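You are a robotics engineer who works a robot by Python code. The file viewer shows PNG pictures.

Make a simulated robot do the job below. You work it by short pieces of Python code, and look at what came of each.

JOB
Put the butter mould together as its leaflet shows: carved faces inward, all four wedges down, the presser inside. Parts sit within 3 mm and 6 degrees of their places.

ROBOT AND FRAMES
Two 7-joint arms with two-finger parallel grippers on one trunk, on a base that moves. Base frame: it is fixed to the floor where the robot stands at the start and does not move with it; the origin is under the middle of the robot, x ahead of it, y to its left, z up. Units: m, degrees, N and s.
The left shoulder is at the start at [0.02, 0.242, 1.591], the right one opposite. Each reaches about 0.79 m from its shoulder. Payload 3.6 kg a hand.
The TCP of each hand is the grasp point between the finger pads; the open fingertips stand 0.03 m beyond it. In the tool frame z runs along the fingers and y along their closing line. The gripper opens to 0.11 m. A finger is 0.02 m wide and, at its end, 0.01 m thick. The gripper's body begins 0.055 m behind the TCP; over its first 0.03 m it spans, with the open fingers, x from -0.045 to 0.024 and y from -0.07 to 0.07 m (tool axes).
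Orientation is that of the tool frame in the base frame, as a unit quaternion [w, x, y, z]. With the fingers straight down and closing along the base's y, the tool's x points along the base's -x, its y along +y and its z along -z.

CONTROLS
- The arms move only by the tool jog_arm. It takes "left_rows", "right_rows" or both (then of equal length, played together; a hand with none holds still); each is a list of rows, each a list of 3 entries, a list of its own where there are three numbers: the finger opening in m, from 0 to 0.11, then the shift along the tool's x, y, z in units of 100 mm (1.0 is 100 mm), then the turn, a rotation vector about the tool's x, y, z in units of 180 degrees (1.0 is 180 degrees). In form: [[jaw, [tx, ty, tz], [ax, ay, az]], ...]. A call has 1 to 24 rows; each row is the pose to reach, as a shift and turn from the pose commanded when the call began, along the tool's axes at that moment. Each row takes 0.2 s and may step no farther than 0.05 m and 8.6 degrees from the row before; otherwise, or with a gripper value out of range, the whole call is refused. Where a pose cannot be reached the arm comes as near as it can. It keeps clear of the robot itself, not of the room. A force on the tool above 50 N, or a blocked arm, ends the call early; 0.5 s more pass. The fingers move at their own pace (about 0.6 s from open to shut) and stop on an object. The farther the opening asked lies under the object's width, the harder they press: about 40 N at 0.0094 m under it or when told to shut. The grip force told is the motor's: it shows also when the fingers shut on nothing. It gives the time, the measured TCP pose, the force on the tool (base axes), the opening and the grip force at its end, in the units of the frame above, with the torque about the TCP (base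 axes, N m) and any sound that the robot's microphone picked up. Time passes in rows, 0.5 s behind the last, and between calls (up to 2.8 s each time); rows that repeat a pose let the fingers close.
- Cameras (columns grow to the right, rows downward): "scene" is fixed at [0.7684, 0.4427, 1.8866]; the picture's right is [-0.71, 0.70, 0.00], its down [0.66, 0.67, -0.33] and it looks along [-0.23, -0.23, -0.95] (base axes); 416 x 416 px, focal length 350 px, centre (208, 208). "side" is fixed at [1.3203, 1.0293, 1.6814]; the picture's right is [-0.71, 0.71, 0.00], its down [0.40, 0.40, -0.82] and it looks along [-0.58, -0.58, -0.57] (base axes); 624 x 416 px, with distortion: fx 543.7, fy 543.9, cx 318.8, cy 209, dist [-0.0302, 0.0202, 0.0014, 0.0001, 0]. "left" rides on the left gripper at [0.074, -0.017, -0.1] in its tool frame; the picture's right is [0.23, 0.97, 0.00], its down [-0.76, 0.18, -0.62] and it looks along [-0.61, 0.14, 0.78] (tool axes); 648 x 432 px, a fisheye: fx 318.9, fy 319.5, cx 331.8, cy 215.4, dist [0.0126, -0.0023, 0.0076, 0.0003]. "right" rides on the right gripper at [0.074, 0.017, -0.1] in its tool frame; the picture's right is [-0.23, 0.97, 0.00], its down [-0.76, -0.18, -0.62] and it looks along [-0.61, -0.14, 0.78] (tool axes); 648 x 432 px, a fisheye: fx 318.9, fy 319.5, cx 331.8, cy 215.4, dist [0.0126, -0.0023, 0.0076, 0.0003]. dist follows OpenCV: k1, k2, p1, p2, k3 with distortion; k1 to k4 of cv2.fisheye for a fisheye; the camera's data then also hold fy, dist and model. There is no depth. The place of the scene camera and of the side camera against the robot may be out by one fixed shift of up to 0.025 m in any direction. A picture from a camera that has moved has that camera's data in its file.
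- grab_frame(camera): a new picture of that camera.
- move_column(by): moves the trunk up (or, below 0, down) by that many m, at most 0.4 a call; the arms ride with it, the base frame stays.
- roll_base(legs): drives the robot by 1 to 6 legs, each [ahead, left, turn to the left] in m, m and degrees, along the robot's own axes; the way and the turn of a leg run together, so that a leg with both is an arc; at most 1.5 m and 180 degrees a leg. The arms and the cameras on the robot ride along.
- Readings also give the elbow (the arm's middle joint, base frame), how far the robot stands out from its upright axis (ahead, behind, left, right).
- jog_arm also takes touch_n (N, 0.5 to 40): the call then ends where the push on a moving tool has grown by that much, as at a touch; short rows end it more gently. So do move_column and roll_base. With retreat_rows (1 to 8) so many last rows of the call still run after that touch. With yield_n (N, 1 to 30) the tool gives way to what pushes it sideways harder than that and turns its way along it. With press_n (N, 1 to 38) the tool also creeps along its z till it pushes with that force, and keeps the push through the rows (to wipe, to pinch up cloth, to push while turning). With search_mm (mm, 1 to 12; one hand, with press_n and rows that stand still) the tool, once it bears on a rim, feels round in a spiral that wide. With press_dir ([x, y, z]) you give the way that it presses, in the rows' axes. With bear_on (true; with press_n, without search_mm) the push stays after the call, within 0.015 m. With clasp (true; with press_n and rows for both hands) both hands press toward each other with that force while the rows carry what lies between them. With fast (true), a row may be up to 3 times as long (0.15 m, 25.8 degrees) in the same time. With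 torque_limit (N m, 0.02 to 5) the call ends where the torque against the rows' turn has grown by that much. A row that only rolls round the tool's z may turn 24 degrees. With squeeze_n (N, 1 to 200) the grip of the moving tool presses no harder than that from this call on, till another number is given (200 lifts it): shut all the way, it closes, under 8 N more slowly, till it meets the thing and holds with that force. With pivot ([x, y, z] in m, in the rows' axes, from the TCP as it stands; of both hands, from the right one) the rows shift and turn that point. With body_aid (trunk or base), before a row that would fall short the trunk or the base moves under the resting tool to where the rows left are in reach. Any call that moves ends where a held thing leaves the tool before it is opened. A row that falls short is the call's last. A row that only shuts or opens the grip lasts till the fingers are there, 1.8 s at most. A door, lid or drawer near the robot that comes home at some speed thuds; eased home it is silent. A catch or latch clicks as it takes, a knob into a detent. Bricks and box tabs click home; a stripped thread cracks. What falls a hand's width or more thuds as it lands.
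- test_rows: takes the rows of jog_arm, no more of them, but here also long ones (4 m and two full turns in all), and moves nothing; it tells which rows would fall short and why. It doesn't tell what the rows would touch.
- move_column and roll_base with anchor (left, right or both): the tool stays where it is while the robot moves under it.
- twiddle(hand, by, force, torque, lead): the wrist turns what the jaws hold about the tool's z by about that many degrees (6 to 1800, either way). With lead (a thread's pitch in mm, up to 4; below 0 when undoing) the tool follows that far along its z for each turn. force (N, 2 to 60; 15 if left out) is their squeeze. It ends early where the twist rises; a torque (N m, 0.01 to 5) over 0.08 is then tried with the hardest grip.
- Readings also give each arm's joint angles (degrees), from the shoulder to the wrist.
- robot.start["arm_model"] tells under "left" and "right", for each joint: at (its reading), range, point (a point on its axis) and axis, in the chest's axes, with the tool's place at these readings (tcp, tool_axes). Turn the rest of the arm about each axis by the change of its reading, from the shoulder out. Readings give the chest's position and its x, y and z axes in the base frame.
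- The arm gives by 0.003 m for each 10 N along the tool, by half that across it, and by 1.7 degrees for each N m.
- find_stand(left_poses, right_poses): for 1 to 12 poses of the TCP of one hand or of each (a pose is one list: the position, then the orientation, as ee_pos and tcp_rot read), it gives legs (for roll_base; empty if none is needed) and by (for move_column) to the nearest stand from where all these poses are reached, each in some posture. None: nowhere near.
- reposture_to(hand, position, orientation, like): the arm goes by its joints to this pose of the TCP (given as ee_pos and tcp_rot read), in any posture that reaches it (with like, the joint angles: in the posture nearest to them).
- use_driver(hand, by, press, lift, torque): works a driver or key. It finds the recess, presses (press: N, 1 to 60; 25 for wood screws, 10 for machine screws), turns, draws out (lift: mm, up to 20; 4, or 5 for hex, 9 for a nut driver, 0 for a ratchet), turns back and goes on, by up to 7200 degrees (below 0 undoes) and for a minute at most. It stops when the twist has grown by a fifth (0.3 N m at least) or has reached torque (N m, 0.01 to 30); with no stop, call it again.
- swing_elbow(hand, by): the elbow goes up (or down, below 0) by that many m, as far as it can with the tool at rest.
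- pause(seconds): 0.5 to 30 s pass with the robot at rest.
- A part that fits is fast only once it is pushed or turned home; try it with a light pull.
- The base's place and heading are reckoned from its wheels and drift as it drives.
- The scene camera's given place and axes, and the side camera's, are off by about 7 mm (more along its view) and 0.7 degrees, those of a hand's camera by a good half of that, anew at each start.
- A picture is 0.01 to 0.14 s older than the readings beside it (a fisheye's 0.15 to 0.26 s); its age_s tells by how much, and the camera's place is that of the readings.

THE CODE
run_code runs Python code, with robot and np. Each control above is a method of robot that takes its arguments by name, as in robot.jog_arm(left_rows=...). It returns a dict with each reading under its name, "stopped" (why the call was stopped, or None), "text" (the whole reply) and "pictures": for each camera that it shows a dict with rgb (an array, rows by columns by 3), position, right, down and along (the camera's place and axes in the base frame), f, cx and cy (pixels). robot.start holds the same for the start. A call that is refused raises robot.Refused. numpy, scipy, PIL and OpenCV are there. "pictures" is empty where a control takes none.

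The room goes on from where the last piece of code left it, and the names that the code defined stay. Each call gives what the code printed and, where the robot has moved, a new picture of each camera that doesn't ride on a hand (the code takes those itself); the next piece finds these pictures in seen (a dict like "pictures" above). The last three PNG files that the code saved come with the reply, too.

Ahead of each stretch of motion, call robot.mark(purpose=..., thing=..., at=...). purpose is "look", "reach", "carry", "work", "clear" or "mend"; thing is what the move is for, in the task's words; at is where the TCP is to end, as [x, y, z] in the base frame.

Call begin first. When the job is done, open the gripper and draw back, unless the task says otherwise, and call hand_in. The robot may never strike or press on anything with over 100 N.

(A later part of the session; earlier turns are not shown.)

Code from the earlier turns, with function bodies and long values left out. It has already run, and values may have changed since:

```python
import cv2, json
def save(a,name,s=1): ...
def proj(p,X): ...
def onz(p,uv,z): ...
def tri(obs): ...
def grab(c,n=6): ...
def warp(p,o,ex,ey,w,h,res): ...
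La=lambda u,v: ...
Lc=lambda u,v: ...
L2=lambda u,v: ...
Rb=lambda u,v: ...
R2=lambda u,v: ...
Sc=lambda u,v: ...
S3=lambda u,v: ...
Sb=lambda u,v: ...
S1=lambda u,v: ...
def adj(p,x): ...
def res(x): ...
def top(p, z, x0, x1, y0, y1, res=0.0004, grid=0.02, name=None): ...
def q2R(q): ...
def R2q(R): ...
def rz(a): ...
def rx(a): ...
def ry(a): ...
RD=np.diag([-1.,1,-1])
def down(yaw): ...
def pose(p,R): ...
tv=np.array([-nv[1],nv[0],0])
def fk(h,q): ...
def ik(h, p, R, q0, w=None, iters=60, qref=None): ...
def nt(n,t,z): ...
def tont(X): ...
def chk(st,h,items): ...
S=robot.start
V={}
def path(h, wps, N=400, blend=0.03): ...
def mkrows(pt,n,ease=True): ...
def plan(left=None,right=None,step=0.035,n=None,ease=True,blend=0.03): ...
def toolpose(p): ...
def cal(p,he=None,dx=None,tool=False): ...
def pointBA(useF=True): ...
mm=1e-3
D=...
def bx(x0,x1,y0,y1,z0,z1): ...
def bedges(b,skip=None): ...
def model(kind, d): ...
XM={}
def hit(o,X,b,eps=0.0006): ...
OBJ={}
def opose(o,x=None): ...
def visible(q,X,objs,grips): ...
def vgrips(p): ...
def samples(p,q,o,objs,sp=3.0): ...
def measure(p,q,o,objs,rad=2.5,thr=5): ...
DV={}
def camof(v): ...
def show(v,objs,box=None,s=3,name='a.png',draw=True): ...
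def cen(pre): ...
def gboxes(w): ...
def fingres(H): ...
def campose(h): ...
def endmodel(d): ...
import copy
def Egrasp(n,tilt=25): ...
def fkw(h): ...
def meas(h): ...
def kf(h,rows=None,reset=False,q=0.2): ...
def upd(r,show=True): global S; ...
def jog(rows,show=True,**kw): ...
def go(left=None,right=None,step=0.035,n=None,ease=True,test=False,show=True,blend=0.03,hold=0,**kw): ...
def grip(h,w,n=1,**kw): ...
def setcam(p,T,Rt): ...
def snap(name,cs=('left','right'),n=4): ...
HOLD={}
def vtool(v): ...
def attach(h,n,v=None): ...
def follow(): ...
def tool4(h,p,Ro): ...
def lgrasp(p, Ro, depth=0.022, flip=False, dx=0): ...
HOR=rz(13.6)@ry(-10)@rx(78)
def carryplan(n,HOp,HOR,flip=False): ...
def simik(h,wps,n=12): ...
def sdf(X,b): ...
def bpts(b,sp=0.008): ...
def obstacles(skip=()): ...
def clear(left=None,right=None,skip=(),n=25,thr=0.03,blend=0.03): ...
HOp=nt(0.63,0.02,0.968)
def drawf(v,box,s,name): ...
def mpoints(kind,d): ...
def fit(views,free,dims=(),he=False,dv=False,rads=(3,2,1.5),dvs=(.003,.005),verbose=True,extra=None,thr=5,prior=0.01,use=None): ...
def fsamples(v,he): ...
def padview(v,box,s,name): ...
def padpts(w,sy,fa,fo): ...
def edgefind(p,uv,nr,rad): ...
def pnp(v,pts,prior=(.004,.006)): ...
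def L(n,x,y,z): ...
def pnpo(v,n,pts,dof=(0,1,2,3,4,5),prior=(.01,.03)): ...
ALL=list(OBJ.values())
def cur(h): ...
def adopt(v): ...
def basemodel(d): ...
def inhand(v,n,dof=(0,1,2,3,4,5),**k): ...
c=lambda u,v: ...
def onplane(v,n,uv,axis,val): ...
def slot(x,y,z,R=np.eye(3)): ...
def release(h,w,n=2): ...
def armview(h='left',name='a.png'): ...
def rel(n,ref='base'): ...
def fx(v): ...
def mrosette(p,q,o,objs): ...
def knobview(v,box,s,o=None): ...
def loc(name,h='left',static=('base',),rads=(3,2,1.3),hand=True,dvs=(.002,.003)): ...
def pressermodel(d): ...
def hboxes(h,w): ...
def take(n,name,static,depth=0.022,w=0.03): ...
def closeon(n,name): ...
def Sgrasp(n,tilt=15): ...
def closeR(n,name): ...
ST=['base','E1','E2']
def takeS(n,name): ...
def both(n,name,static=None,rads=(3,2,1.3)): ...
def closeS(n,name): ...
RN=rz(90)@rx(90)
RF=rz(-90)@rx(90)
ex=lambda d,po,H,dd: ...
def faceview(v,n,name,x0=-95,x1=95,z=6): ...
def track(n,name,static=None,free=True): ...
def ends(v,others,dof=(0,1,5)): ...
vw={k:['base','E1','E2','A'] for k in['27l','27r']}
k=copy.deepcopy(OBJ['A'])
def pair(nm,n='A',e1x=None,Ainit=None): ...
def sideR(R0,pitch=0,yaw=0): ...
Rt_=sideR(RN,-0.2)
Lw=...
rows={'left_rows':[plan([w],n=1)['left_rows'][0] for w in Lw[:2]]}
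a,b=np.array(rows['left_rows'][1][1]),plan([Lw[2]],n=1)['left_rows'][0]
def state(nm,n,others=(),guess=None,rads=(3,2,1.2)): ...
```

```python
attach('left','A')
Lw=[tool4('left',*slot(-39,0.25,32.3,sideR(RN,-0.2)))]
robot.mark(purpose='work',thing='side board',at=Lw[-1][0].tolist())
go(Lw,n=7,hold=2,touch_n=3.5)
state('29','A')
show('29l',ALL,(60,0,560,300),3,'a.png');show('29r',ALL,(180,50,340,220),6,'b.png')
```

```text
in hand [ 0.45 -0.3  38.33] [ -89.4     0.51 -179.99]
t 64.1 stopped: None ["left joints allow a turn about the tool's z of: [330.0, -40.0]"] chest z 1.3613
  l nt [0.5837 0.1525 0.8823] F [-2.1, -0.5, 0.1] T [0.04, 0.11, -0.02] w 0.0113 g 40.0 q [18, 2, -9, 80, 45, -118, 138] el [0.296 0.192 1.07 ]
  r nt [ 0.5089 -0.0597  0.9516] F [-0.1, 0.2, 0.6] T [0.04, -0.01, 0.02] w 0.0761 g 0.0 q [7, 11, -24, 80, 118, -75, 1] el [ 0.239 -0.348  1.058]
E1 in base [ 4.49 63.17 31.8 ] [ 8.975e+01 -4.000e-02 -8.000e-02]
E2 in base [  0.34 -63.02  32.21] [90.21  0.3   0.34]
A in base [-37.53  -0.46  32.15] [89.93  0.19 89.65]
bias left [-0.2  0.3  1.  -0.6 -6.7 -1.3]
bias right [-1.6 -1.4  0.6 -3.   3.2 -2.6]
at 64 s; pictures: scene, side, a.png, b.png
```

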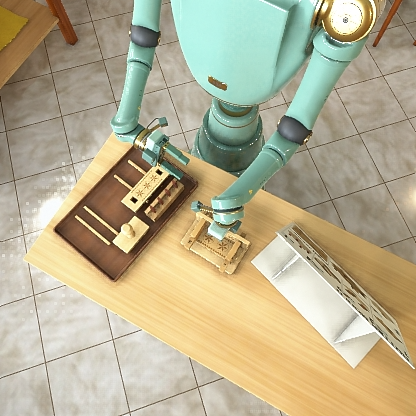

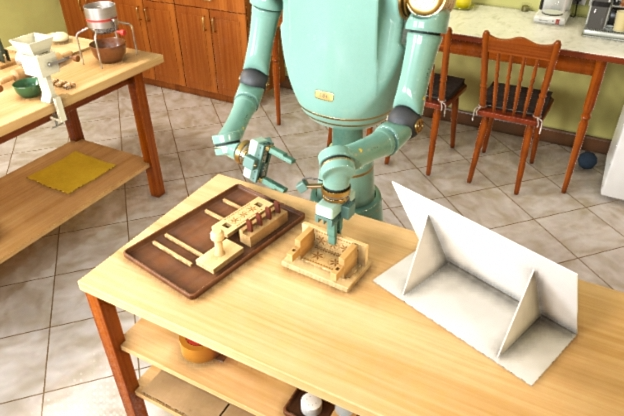

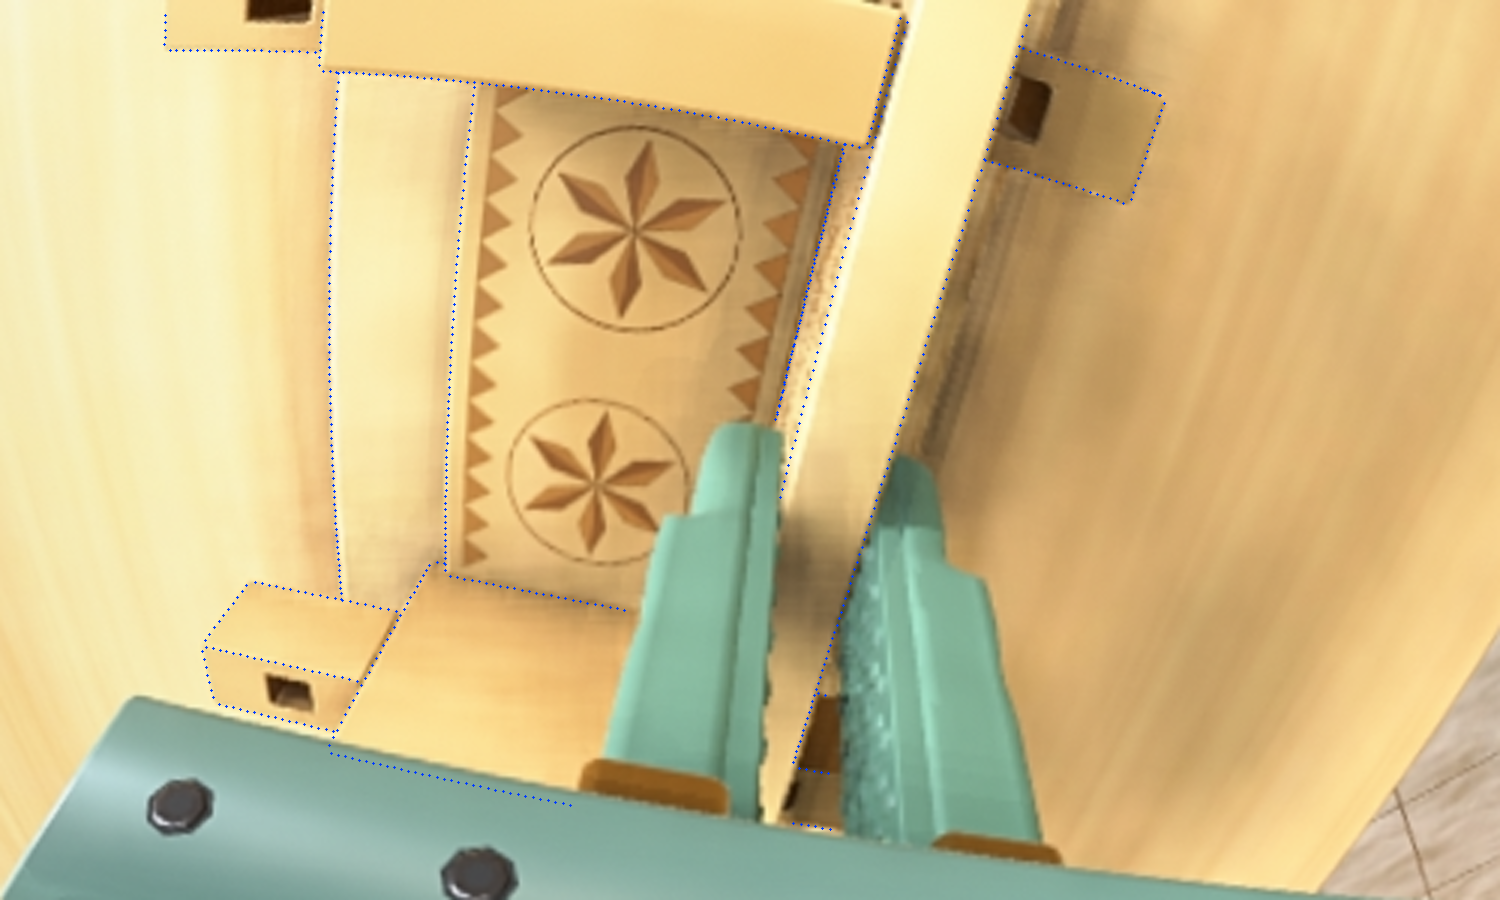

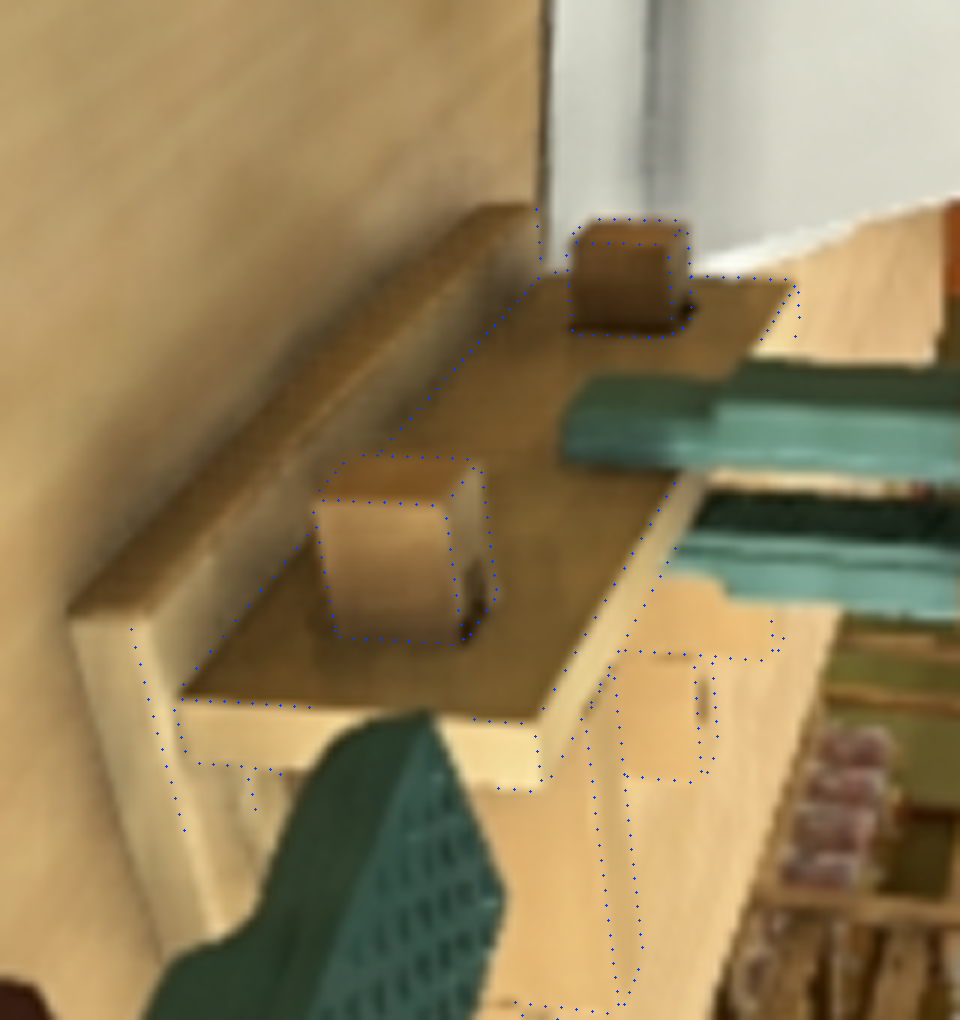

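```python
robot.mark(purpose='clear',thing='side board',at=(cur('left')[0]+[0,0,0.05]).tolist())
release('left',0.03,1);del HOLD['left']
Tl,Rl=cur('left');lp,lR=lgrasp(HOp,HOR)
Lw=[(Tl+[0,0,0.05],Rl),(lp-0.04*lR[:,2],lR,0.036)]
pB,RB=Sgrasp('B');T,R=cur('right')
Rw=[(pB+[0,-0.005,0.105],rz(7.5)@rx(20)@ry(-15)@RD,0.07),(pB-0.028*RB[:,2],RB,0.07)]
clear(Lw,Rw,n=40);go(Lw,Rw,test=True)
```

```text
clearances: [('l.tips', 'A', (8.7), 0.0), ('l.fing', 'A', (8.7), 0.0), ('r.fing', 'rack', (12.0), 0.97), ('r.tips', 'B', (13.9), 1.0), ('r.tips', 'rack', (16.3), 0.92), ('r.fing', 'B', (28.8), 1.0)]
18 every row is in reach
at 65 s; pictures: scene, side
```

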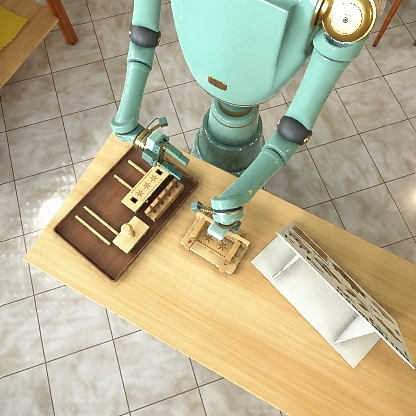

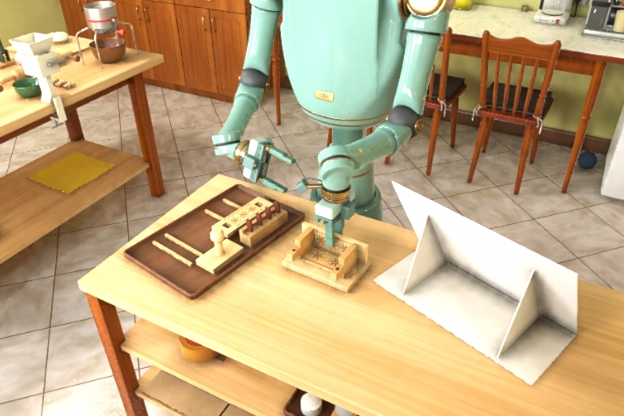

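```python
RT=rz(7.48)
def tr(X): return (RT.T@(X-np.array([0.588,0.078,0.805]))/mm).round(1)
q=camof('18r')
for u in[(1121,141),(1207,137),(1026,432)]: print('bottom',tr(onz(q,np.array(u)/2,0.805)))
q2=camof('2l');q3=camof('1l');q4=camof('1r')
c9=lambda u,v:(110+u/9,v/9);d9=lambda u,v:(385+u/9,55+v/9)
for nm,ob in dict(wall_nr=[(q,(1185/2,207/2)),(q3,c9(258,121)),(q4,d9(170,183)),(q2,(82/2,88/2))],wall_nl=[(q,(1222/2,208/2)),(q3,c9(330,124)),(q4,d9(252,184)),(q2,(109/2,84/2))],
  plat_nl=[(q,(1271/2,196/2)),(q3,c9(517,150)),(q4,d9(428,163)),(q2,(157/2,87/2))],plat_fl=[(q3,c9(404,1082)),(q2,(171/2,375/2)),(camof('3l'),(272/2,241/2)),(q4,d9(388,1066))]).items():
    X,e=tri(ob);print(nm,tr(X),e)
```

```text
bottom [-72.5 -20.7   0. ]
bottom [-73.2  15.1   0. ]
bottom [ 72.1 -21.8   0. ]
wall_nr [-71.6 -21.6  35.2] [array([1.3, 4.2]), array([ 0.9, -0. ]), array([-1.2,  0.5]), array([ 0.8, -2.6])]
wall_nl [-72.2  -8.7  34.5] [array([-0.7,  0.9]), array([1.6, 0.5]), array([-0.3, -0.6]), array([-2.1, -0.1])]
plat_nl [-72.4  17.8  29.9] [array([ 0.6, -0.2]), array([0.4, 0. ]), array([-0.4,  0.1]), array([-0.3,  0.1])]
plat_fl [76.2 17.3 30.5] [array([-0.2, -0.3]), array([0.3, 0.4]), array([-0.3,  0.8]), array([-0. , -0.5])]
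at 65 s; pictures: none, as the robot has not moved
```

```python
OBJ['rack']['p']=np.array([0.588,0.078,0.805])+RT@np.array([2,-2,0])*mm;OBJ['rack']['R']=RT.copy()
D.update(kl=74.3,kw=19.5,kh=30,ky=-7,kz=36)
WG=[True]
def rackmodel(d):
    B=[bx(-d['kl'],d['kl'],d['ky'],d['kw'],0,d['kh']),bx(-d['kl'],d['kl'],-d['kw'],d['ky'],0,d['kz'])]
    E=[e for e in bedges(B[0],'bot') if e[0][1]>0 or e[1][1]>0]+[e for e in bedges(B[1],'bot')]
    return B+([bx(-62,62,-7,9,30,66)] if WG[0] else []),np.array(E)
XM['rack']=rackmodel
Rw=[(pB+[0,-0.008,0.105],rz(7.5)@rx(20)@ry(-15)@RD,0.068),(pB-0.028*RB[:,2],RB,0.068)]
clear(Lw,Rw,n=40)
robot.mark(purpose='reach',thing='side board',at=Rw[-1][0].tolist())
go(Lw,Rw,hold=2)
snap('30');fit({'30r':['B','P','rack']},{},dv=True,rads=(4,2,1.3),use=['B']);adopt('30r')
MO=['base','E1','E2','A']
fit({'30l':MO},{},dv=True,rads=(3,2,1.3));adopt('30l')
show('30r',ALL,s=2,name='a.png');show('30l',ALL,(370,0,640,220),5,'b.png')
```

```text
clearances: [('l.tips', 'A', (8.7), 0.0), ('l.fing', 'A', (8.7), 0.0), ('r.tips', 'B', (13.5), 1.0), ('r.fing', 'rack', (14.8), 1.0), ('r.tips', 'rack', (15.6), 1.0), ('r.fing', 'B', (28.7), 1.0)]
t 68.9 stopped: None ["left joints allow a turn about the tool's z of: [260.0, -70.0]", "right joints allow a turn about the tool's z of: [50.0, -310.0]"] chest z 1.3608
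  l nt [0.616  0.0336 1.0415] F [-0.6, -0.9, 0.1] T [-0.02, 0.01, 0.01] w 0.0352 g 0.1 q [30, 3, -24, 97, 73, -136, 82] el [0.354 0.19  1.1  ]
  r nt [ 0.5187 -0.1313  0.8681] F [-0.9, 0.0, 0.8] T [-0.03, 0.01, 0.02] w 0.0684 g 0.0 q [12, 9, -45, 94, 34, -102, 83] el [ 0.258 -0.326  1.057]
n 285 ros 3 rms 0.346
  30r [-1.04  1.48  0.82  2.12 -0.66  3.82] sd [0.09 0.17 0.19 3.31 1.59 0.72]
bias right [-2.7  0.1  1.4 -0.9  2.5  1.2]
n 583 ros 2 rms 0.321
  30l [-2.4  -0.58 -0.67  0.33 -1.81 -3.73] sd [0.27 0.39 0.44 1.99 1.28 0.87]
bias left [-2.6 -0.2  0.3 -0.3 -8.5 -5. ]
at 69 s; pictures: scene, side, a.png, b.png
```

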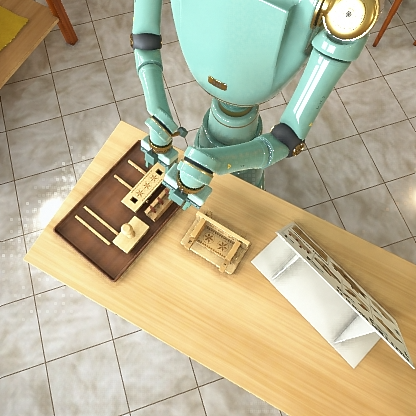

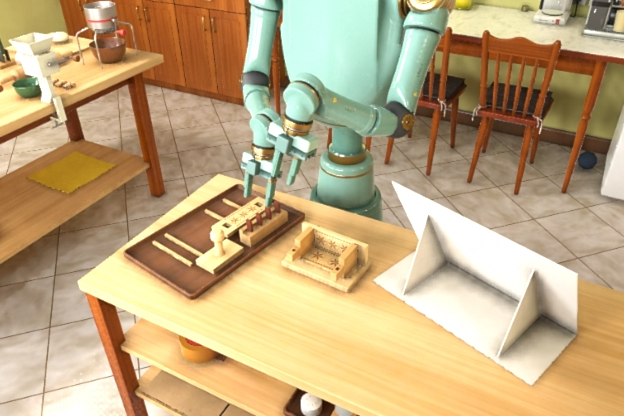

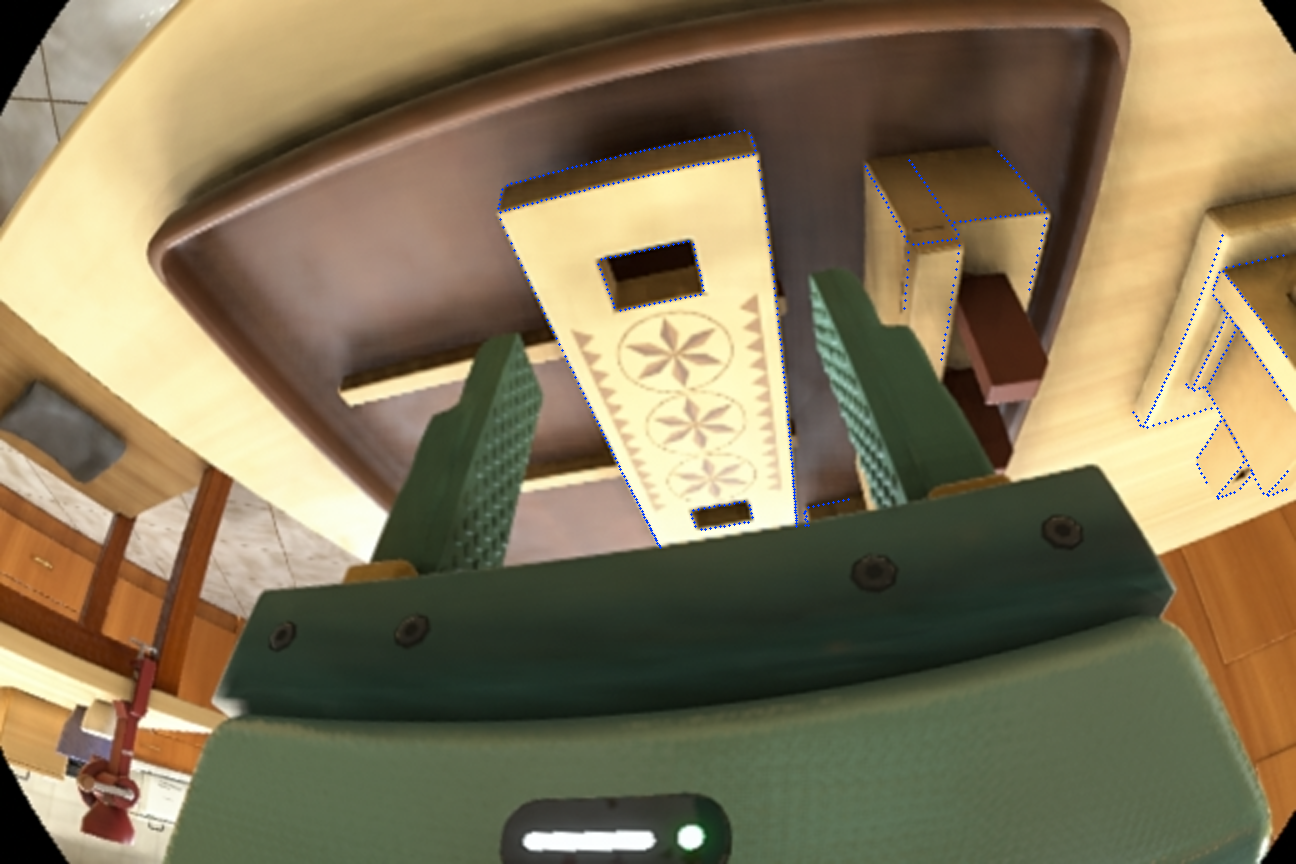

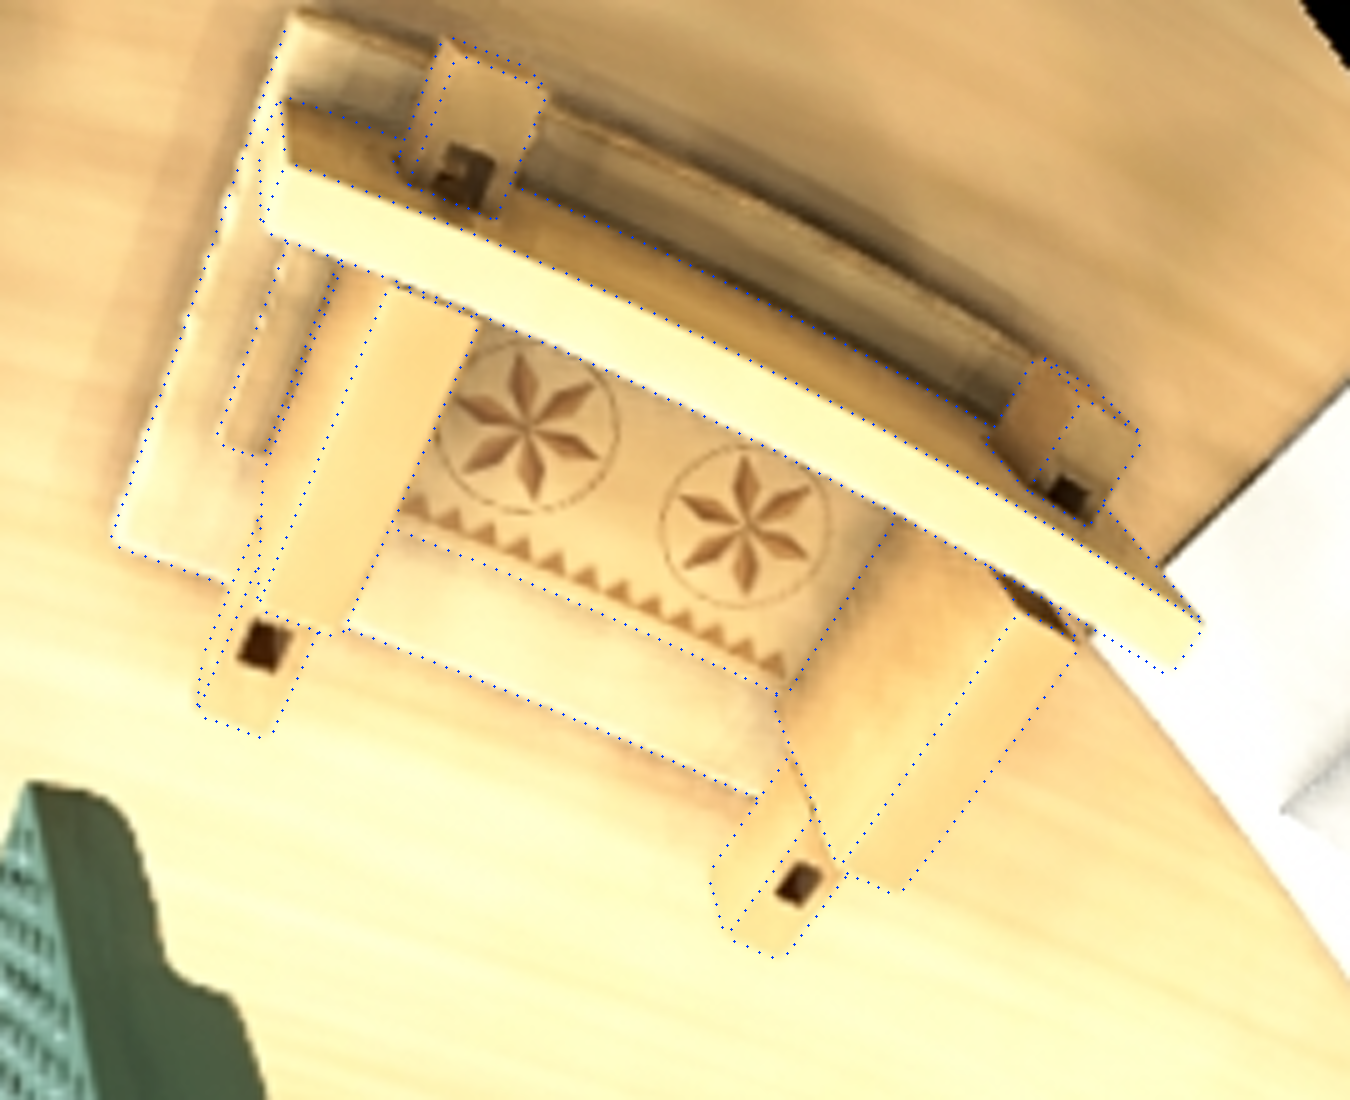

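```python
pB,RB=Sgrasp('B');Rw=[(pB-0.018*RB[:,2],RB,0.068),(pB,RB,0.068)]
clear(right=Rw,thr=0.02,blend=0.008)
robot.mark(purpose='reach',thing='side board',at=pB.tolist())
go(right=Rw,n=3,hold=1,blend=0.008)
snap('31',('right',));fit({'31r':['B','rack']},{},dv=True,rads=(4,2,1.3),use=['B']);adopt('31r')
T,R=cur('right');print('B in tool',(R.T@(OBJ['B']['p']-T)/mm).round(1))
if S['stopped'] is None: closeR('B','32')
o=OBJ['B']
Rw=[tool4('right',o['p']+[0,0,0.085]-0.008*tv,o['R']),tool4('right',HOp-0.08*tv+[0,0,0.005],HOR),tool4('right',HOp,HOR)]
clear(right=Rw,n=40);go(right=Rw,test=True)
show('32r',ALL,(150,30,560,290),3,'a.png')
```

```text
clearances: [('r.tips', 'B', (3.8), 0.5), ('r.fing', 'B', (4.2), 1.0), ('r.tips', 'table', (8.8), 1.0), ('r.fing', 'rack', (9.4), 0.42), ('r.tips', 'rack', (13.5), 0.0)]
t 70.0 stopped: None ["right joints allow a turn about the tool's z of: [60.0, -310.0]"] chest z 1.3609
  l nt [0.6159 0.0338 1.0414] F [-0.5, 0.0, 0.4] T [-0.01, 0.01, -0.01] w 0.0352 g 0.1 q [30, 3, -24, 97, 73, -136, 82] el [0.354 0.19  1.1  ]
  r nt [ 0.5285 -0.1337  0.8391] F [0.6, 0.4, -0.9] T [-0.02, 0.0, -0.02] w 0.0684 g 0.1 q [14, 9, -46, 86, 31, -94, 80] el [ 0.27  -0.327  1.061]
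n 258 ros 2 rms 0.387
  31r [ 1.25  0.38  0.47 -1.24  0.79  2.08] sd [0.09 0.08 0.12 2.83 1.6  0.91]
bias right [-1.4  0.5  1.9 -2.1  3.3  3.3]
B in tool [-48.2  -0.8  37.6]
t 70.9 stopped: None ["right joints allow a turn about the tool's z of: [60.0, -310.0]"] chest z 1.3608
  l nt [0.616  0.0338 1.0414] F [-0.3, 0.9, 0.4] T [0.0, 0.03, -0.02] w 0.0352 g 0.1 q [30, 3, -24, 97, 73, -136, 82] el [0.354 0.19  1.1  ]
  r nt [ 0.5278 -0.1353  0.8403] F [0.7, -1.2, -0.7] T [0.02, 0.06, 0.0] w 0.0589 g 39.9 q [14, 9, -46, 86, 31, -94, 80] el [ 0.27  -0.327  1.061]
n 235 ros 2 rms 0.391
  B nt [ 0.5827 -0.1403  0.8201] rpy [0.09 0.12 7.51] sd [0.11 0.05 0.09 2.23 1.47 0.86]
in hand [-48.35  -0.43  35.37] [-179.94  -15.08 -179.75]
clearances: [('r.tips', 'table', (9.2), 0.0), ('r.held', 'P', (12.7), 0.0), ('r.held', 'table', (12.8), 0.0), ('r.fing', 'rack', (14.1), 0.0), ('r.held', 'l.tips', (19.2), 0.97), ('r.tips', 'rack', (20.1), 0.0), ('r.fing', 'table', (24.7), 0.0), ('r.body', 'rack', (25.6), 0.0), ('r.tips', 'l.tips', (28.4), 0.97), ('r.held', 'rack', (29.7), 0.0)]
20 every row is in reach
at 71 s; pictures: scene, side, a.png
```

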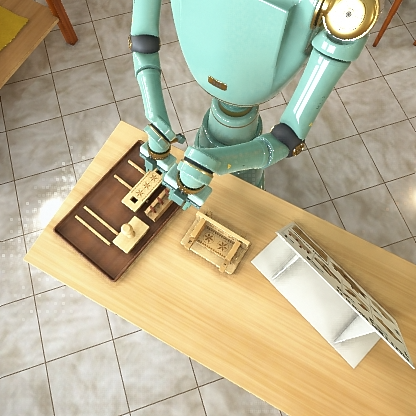

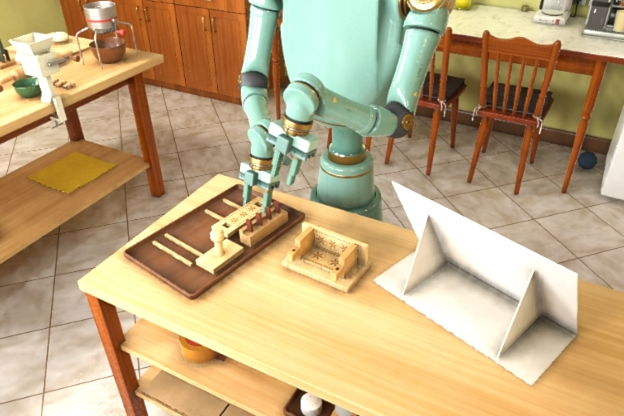

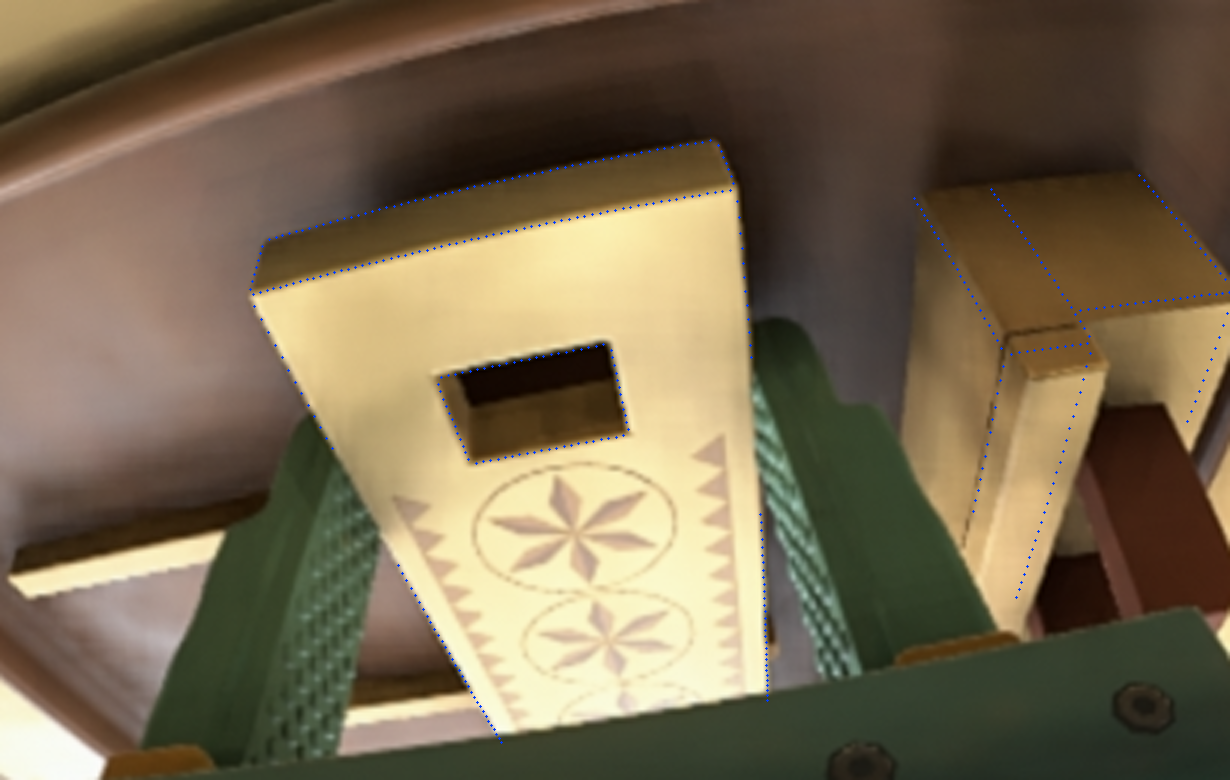

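```python
robot.mark(purpose='carry',thing='side board',at=Rw[-1][0].tolist())
go(right=Rw,hold=2);follow()
ST=['base','E1','E2','A']
snap('33',('right',));fit({'33r':['B']},{'B':(0,1,2,3,4,5)},rads=(4,2,1.3),prior=.003);attach('right','B','33r')
both('B','33')
show('33l',ALL,(130,0,630,300),3,'a.png');show('33r',ALL,(100,0,460,290),4,name='c.png')
```

```text
t 75.6 stopped: None ["right joints allow a turn about the tool's z of: [210.0, -140.0]"] chest z 1.3612
  l nt [0.616  0.0338 1.0414] F [0.0, 0.7, 0.0] T [0.01, 0.03, 0.01] w 0.0352 g 0.1 q [30, 3, -24, 97, 73, -136, 82] el [0.354 0.19  1.1  ]
  r nt [ 0.575  -0.0019  0.9626] F [-0.4, -0.3, -1.2] T [-0.03, 0.02, -0.02] w 0.0589 g 40.1 q [12, 2, -26, 74, 106, -55, -1] el [ 0.264 -0.299  1.059]
n 219 ros 2 rms 0.364
  B nt [0.63   0.0202 0.9685] rpy [78.03 -9.99 13.57] sd [0.1  0.1  0.05 2.28 0.95 1.42]
in hand [-48.33  -0.38  35.68] [-179.87  -15.1  -179.85]
n 1494 ros 4 rms 0.343
  B nt [0.6298 0.0189 0.9668] rpy [ 77.77 -10.02  13.3 ] sd [0.25 0.18 0.26 1.67 1.49 0.95]
  33l [ 0.39  0.72  0.17 -1.56  0.24  1.02] sd [0.24 0.23 0.29 1.14 1.15 0.75]
  33r [-0.04 -1.02 -1.73  0.85 -1.45 -4.84] sd [0.23 0.18 0.27 1.24 1.37 0.88]
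bias left [-2.2  0.5  0.5 -1.9 -8.3 -4. ]
bias right [-1.5 -0.5  0.2 -1.3  1.9 -1.5]
at 76 s; pictures: scene, side, a.png, c.png
```

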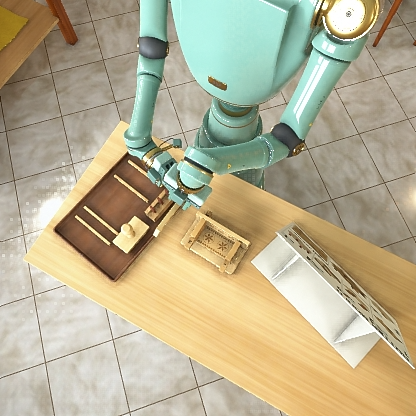

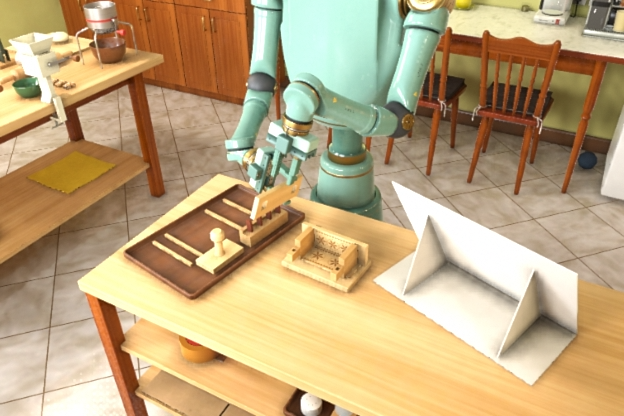

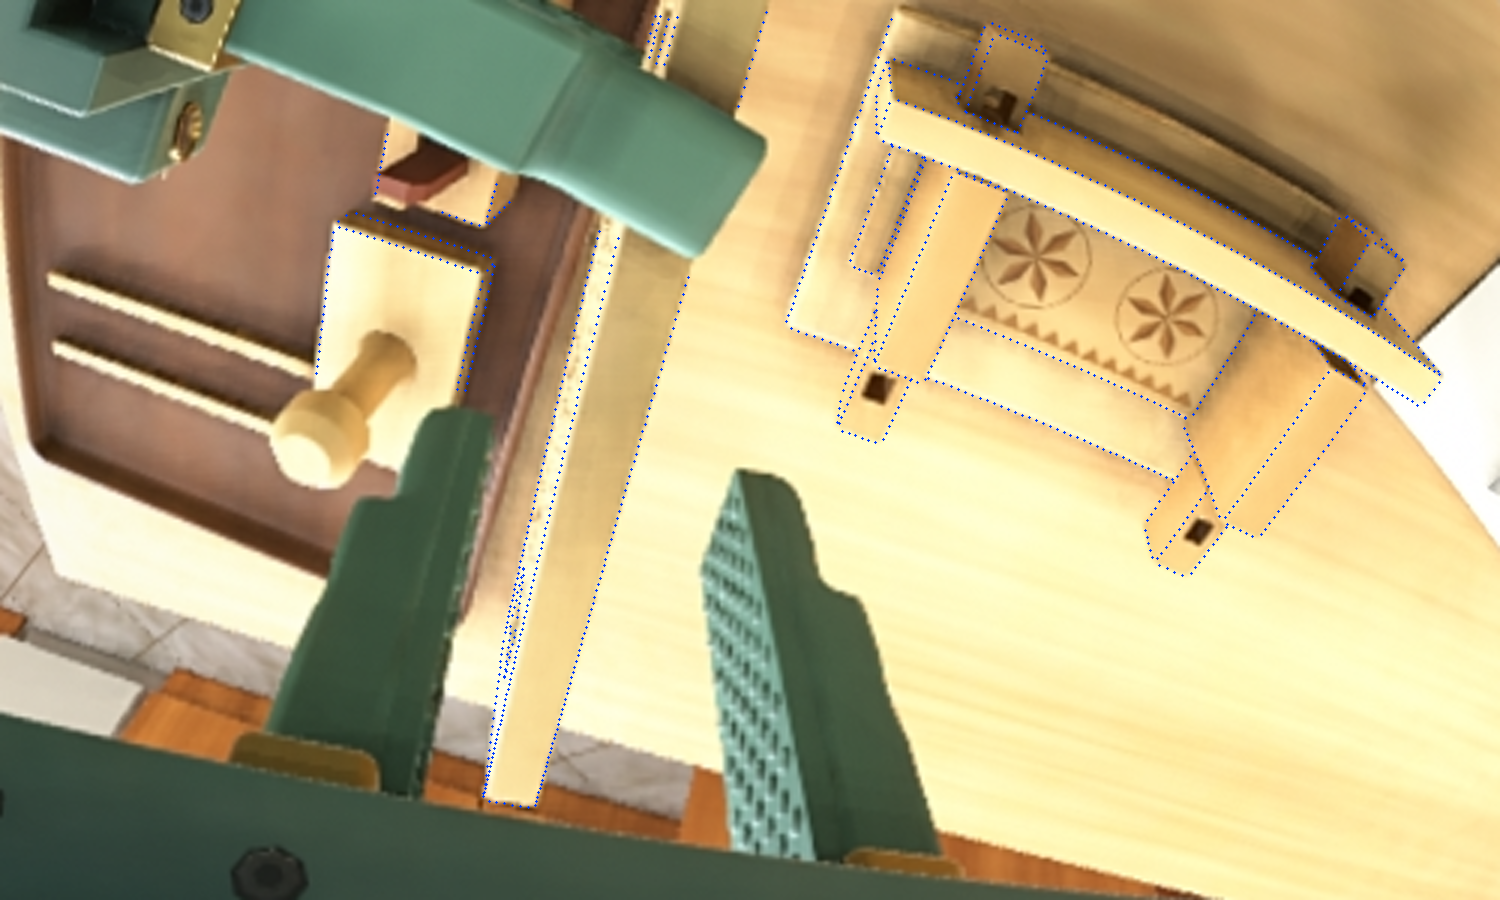

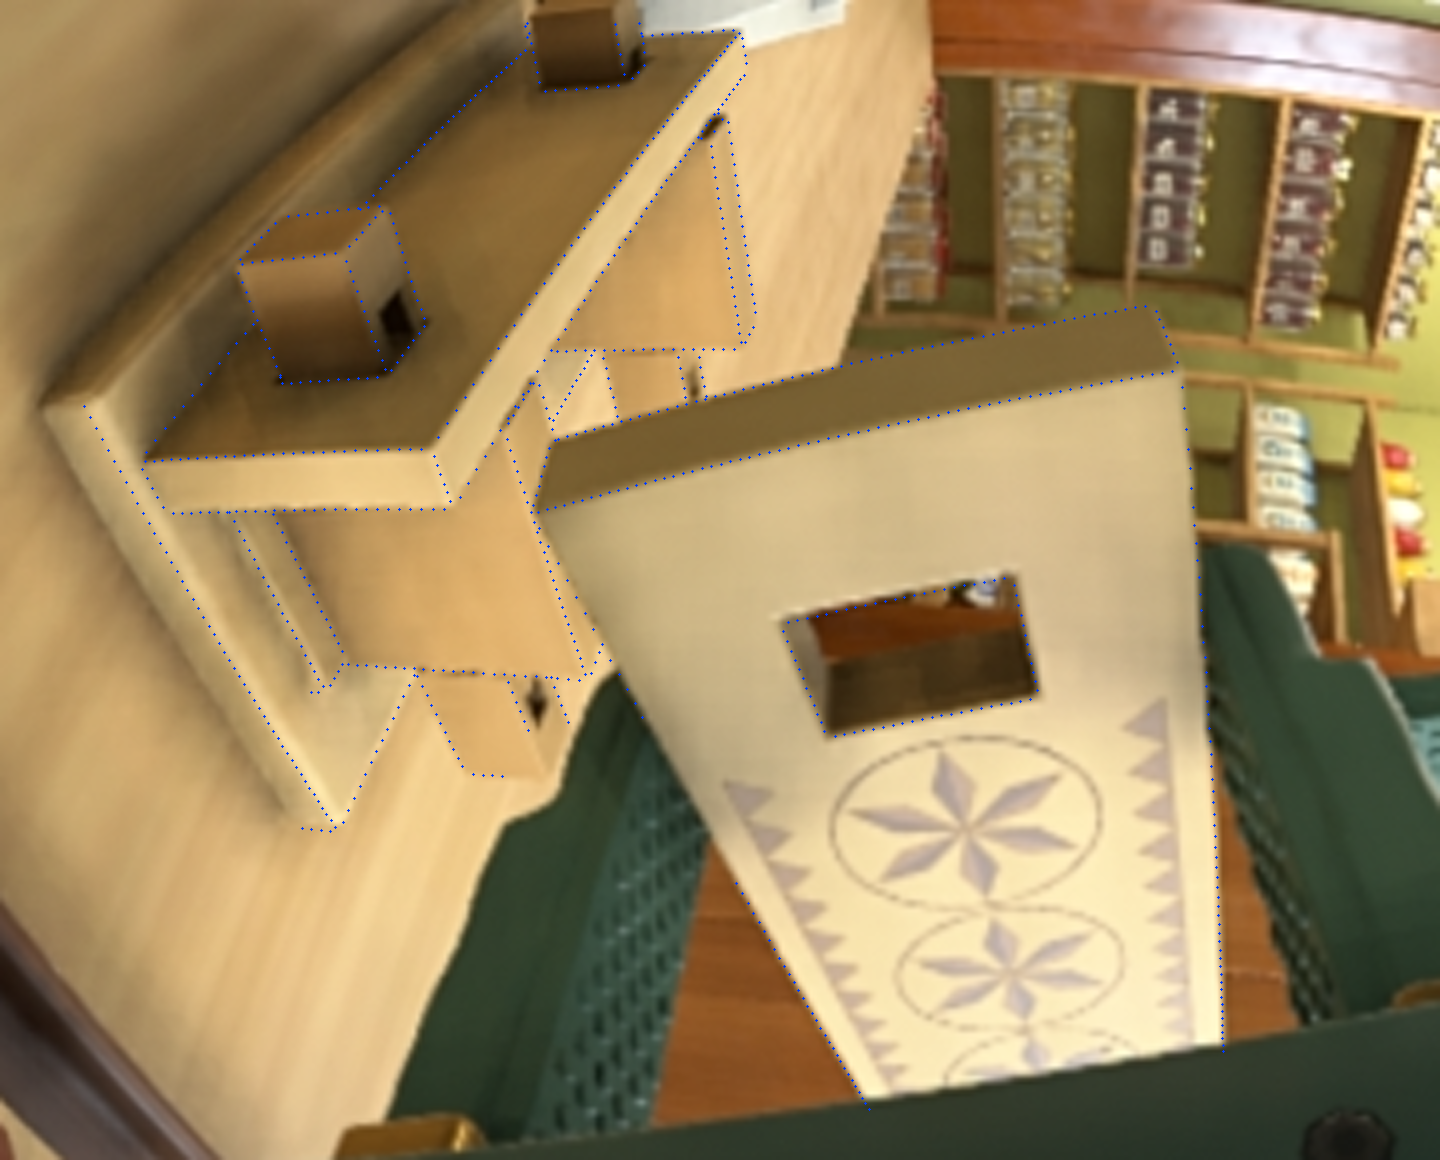

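```python
takeS('B','34')
T,R=cur('left');off=R.T@(OBJ['B']['p']-T)
if abs(off[1])<0.004 and S['stopped'] is None: closeS('B','35')
show('35l',ALL,(130,0,630,300),3,'a.png')
```

```text
in hand [-48.29  -0.44  35.64] [ 179.83  -15.13 -179.79]
None [1.2, -0.2, 0.1]
n 1514 ros 2 rms 0.341
  B nt [0.6303 0.0194 0.9671] rpy [ 77.91 -10.1   13.38] sd [0.25 0.17 0.27 1.81 1.57 0.92]
  34l [ 1.5   0.62  1.15  0.01 -0.63 -1.89] sd [0.18 0.18 0.28 1.12 1.09 0.67]
  34r [ 0.39  0.32  0.02  0.24 -1.51  0.28] sd [0.24 0.17 0.27 1.26 1.41 0.91]
bias left [-0.8  1.1  1.6 -1.9 -8.9 -5.9]
bias right [-1.1 -0.2  0.2 -1.   0.4 -1.2]
in hand [ 1.49  0.33 38.35] [-8.9810e+01  5.0000e-02  1.7977e+02]
t 78.0 stopped: None ["left joints allow a turn about the tool's z of: [250.0, -70.0]"] chest z 1.3612
  l nt [0.6268 0.026  1.0031] F [-0.3, -0.3, 0.9] T [0.01, 0.04, 0.01] w 0.0115 g 40.2 q [30, 3, -27, 90, 65, -123, 72] el [0.352 0.189 1.099]
  r nt [ 0.5749 -0.0016  0.9624] F [-0.7, 1.2, -2.0] T [-0.09, 0.05, 0.06] w 0.0589 g 39.7 q [12, 2, -26, 74, 106, -55, -1] el [ 0.264 -0.299  1.059]
n 1450 ros 2 rms 0.343
  B nt [0.6299 0.0196 0.9668] rpy [ 77.86 -10.15  13.26] sd [0.24 0.17 0.27 1.85 1.59 1.01]
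  35l [-0.03  0.55 -0.61 -0.79  0.34  0.76] sd [0.19 0.18 0.29 1.14 1.09 0.67]
  35r [-0.3   0.14 -0.38 -1.12 -0.43  0.49] sd [0.24 0.17 0.27 1.23 1.38 0.86]
bias left [-0.8  1.6  1.  -2.6 -8.5 -5.1]
bias right [-1.4 -0.1 -0.2 -2.1 -0.1 -0.8]
in hand [ 2.09 -0.13 37.94] [-8.9840e+01  7.0000e-02  1.7995e+02]
at 78 s; pictures: scene, side, a.png
```

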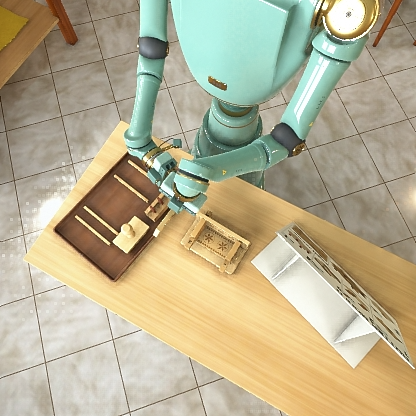

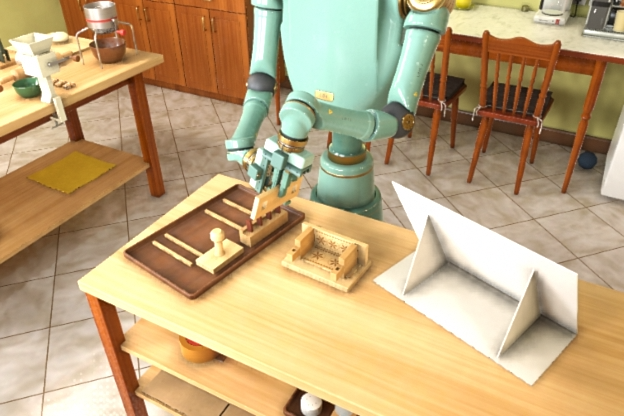

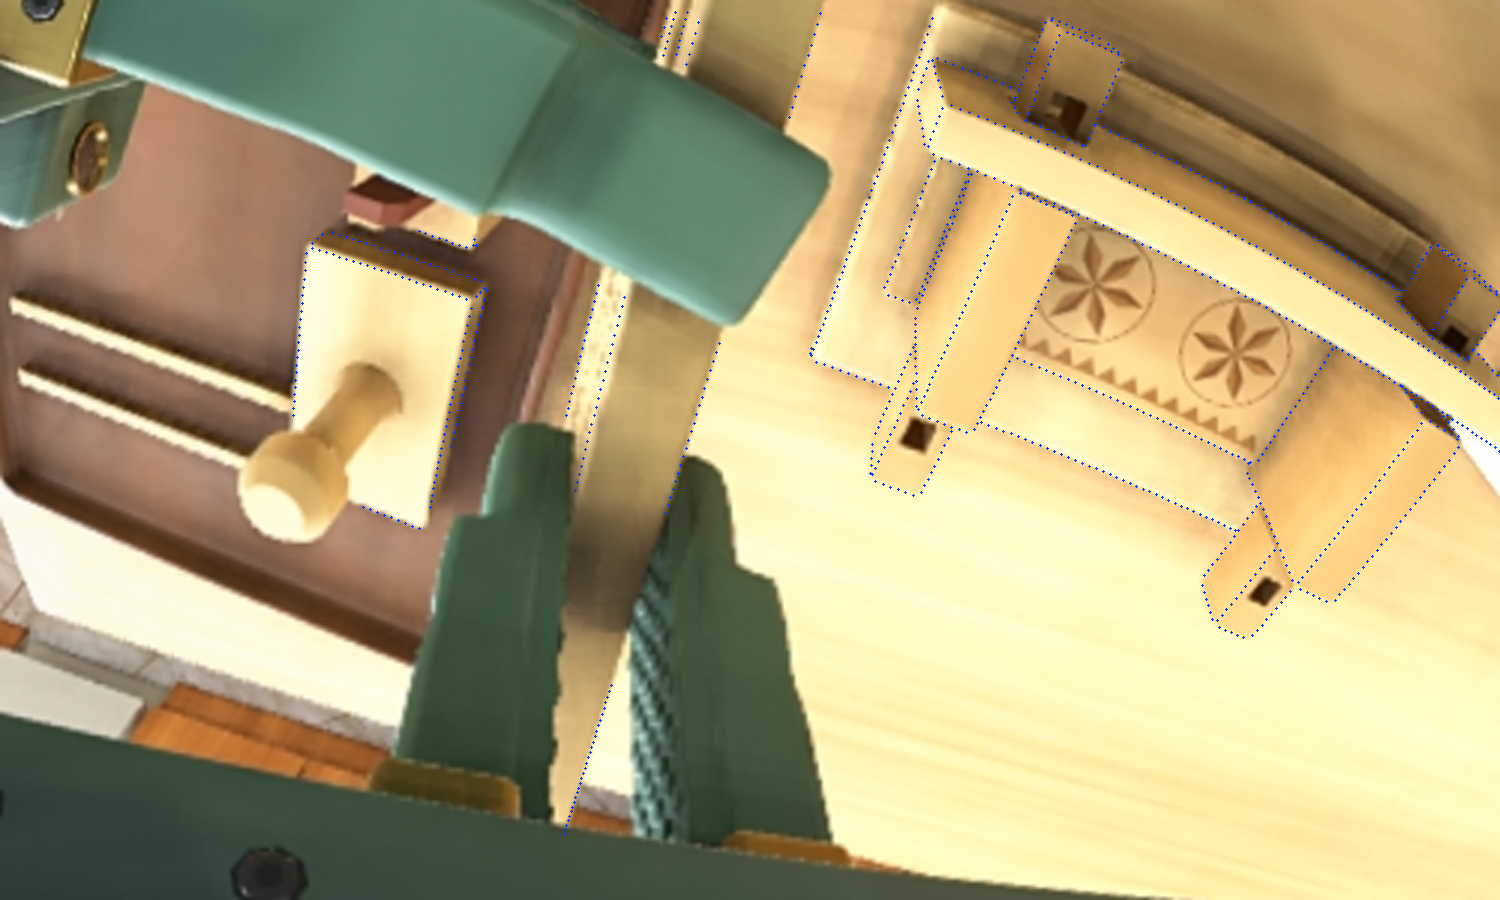

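```python
T,R=cur('right');Tl,Rl=cur('left')
for z in(75,50,0):
    go([(Tl+0.04*tv,Rl),tool4('left',*slot(88,-8,32+75,RF)),tool4('left',*slot(88,0,32+z,RF))],test=True)
def mock(h,T,R,w,objs,others=(),name=None):
    p=dict(V['35'+h[0]]);p['rgb']=np.full((432,648,3),255,np.uint8);p['w']=w;p['others']=list(others);setcam(p,T,R);V['mock']=p;DV['mock']=np.zeros(6)
    a=show('mock',objs,s=1.2,name=None);q=camof('mock')
    for TT,RR,ww in [(T,R,w)]+list(others):
        for b in gboxes(ww)[:5]:
            for e0,e1 in bedges(b): cv2.polylines(a,[(proj(q,np.linspace(e0,e1,8)@RR.T+TT)*1.2).astype(np.int32)],False,(0,160,0),1)
    return a
Bf=dict(k='side',p=slot(82,0,32)[0],R=slot(0,0,0,RF)[1]);ob=[OBJ[n] for n in ST]+[Bf];lf=[tool4('left',Bf['p'],Bf['R'])+(0.012,)]
cands=[(nt(0.60,-0.05,0.96),R),(nt(0.64,-0.04,0.965),rz(-15)@rz(13.5)@rx(-10)@rz(-13.5)@R),(nt(0.68,-0.04,0.98),rz(-10)@rz(13.5)@rx(-18)@rz(-13.5)@R),(nt(0.56,-0.05,0.96),rz(-15)@R)]
im=[mock('right',p,Rr,0.076,ob,lf) for p,Rr in cands];save(np.vstack([np.hstack(im[:2]),np.hstack(im[2:])]),'a.png')
```

```text
18 every row is in reach
19 every row is in reach
20 every row is in reach
at 78 s; pictures: scene, side, a.png
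```

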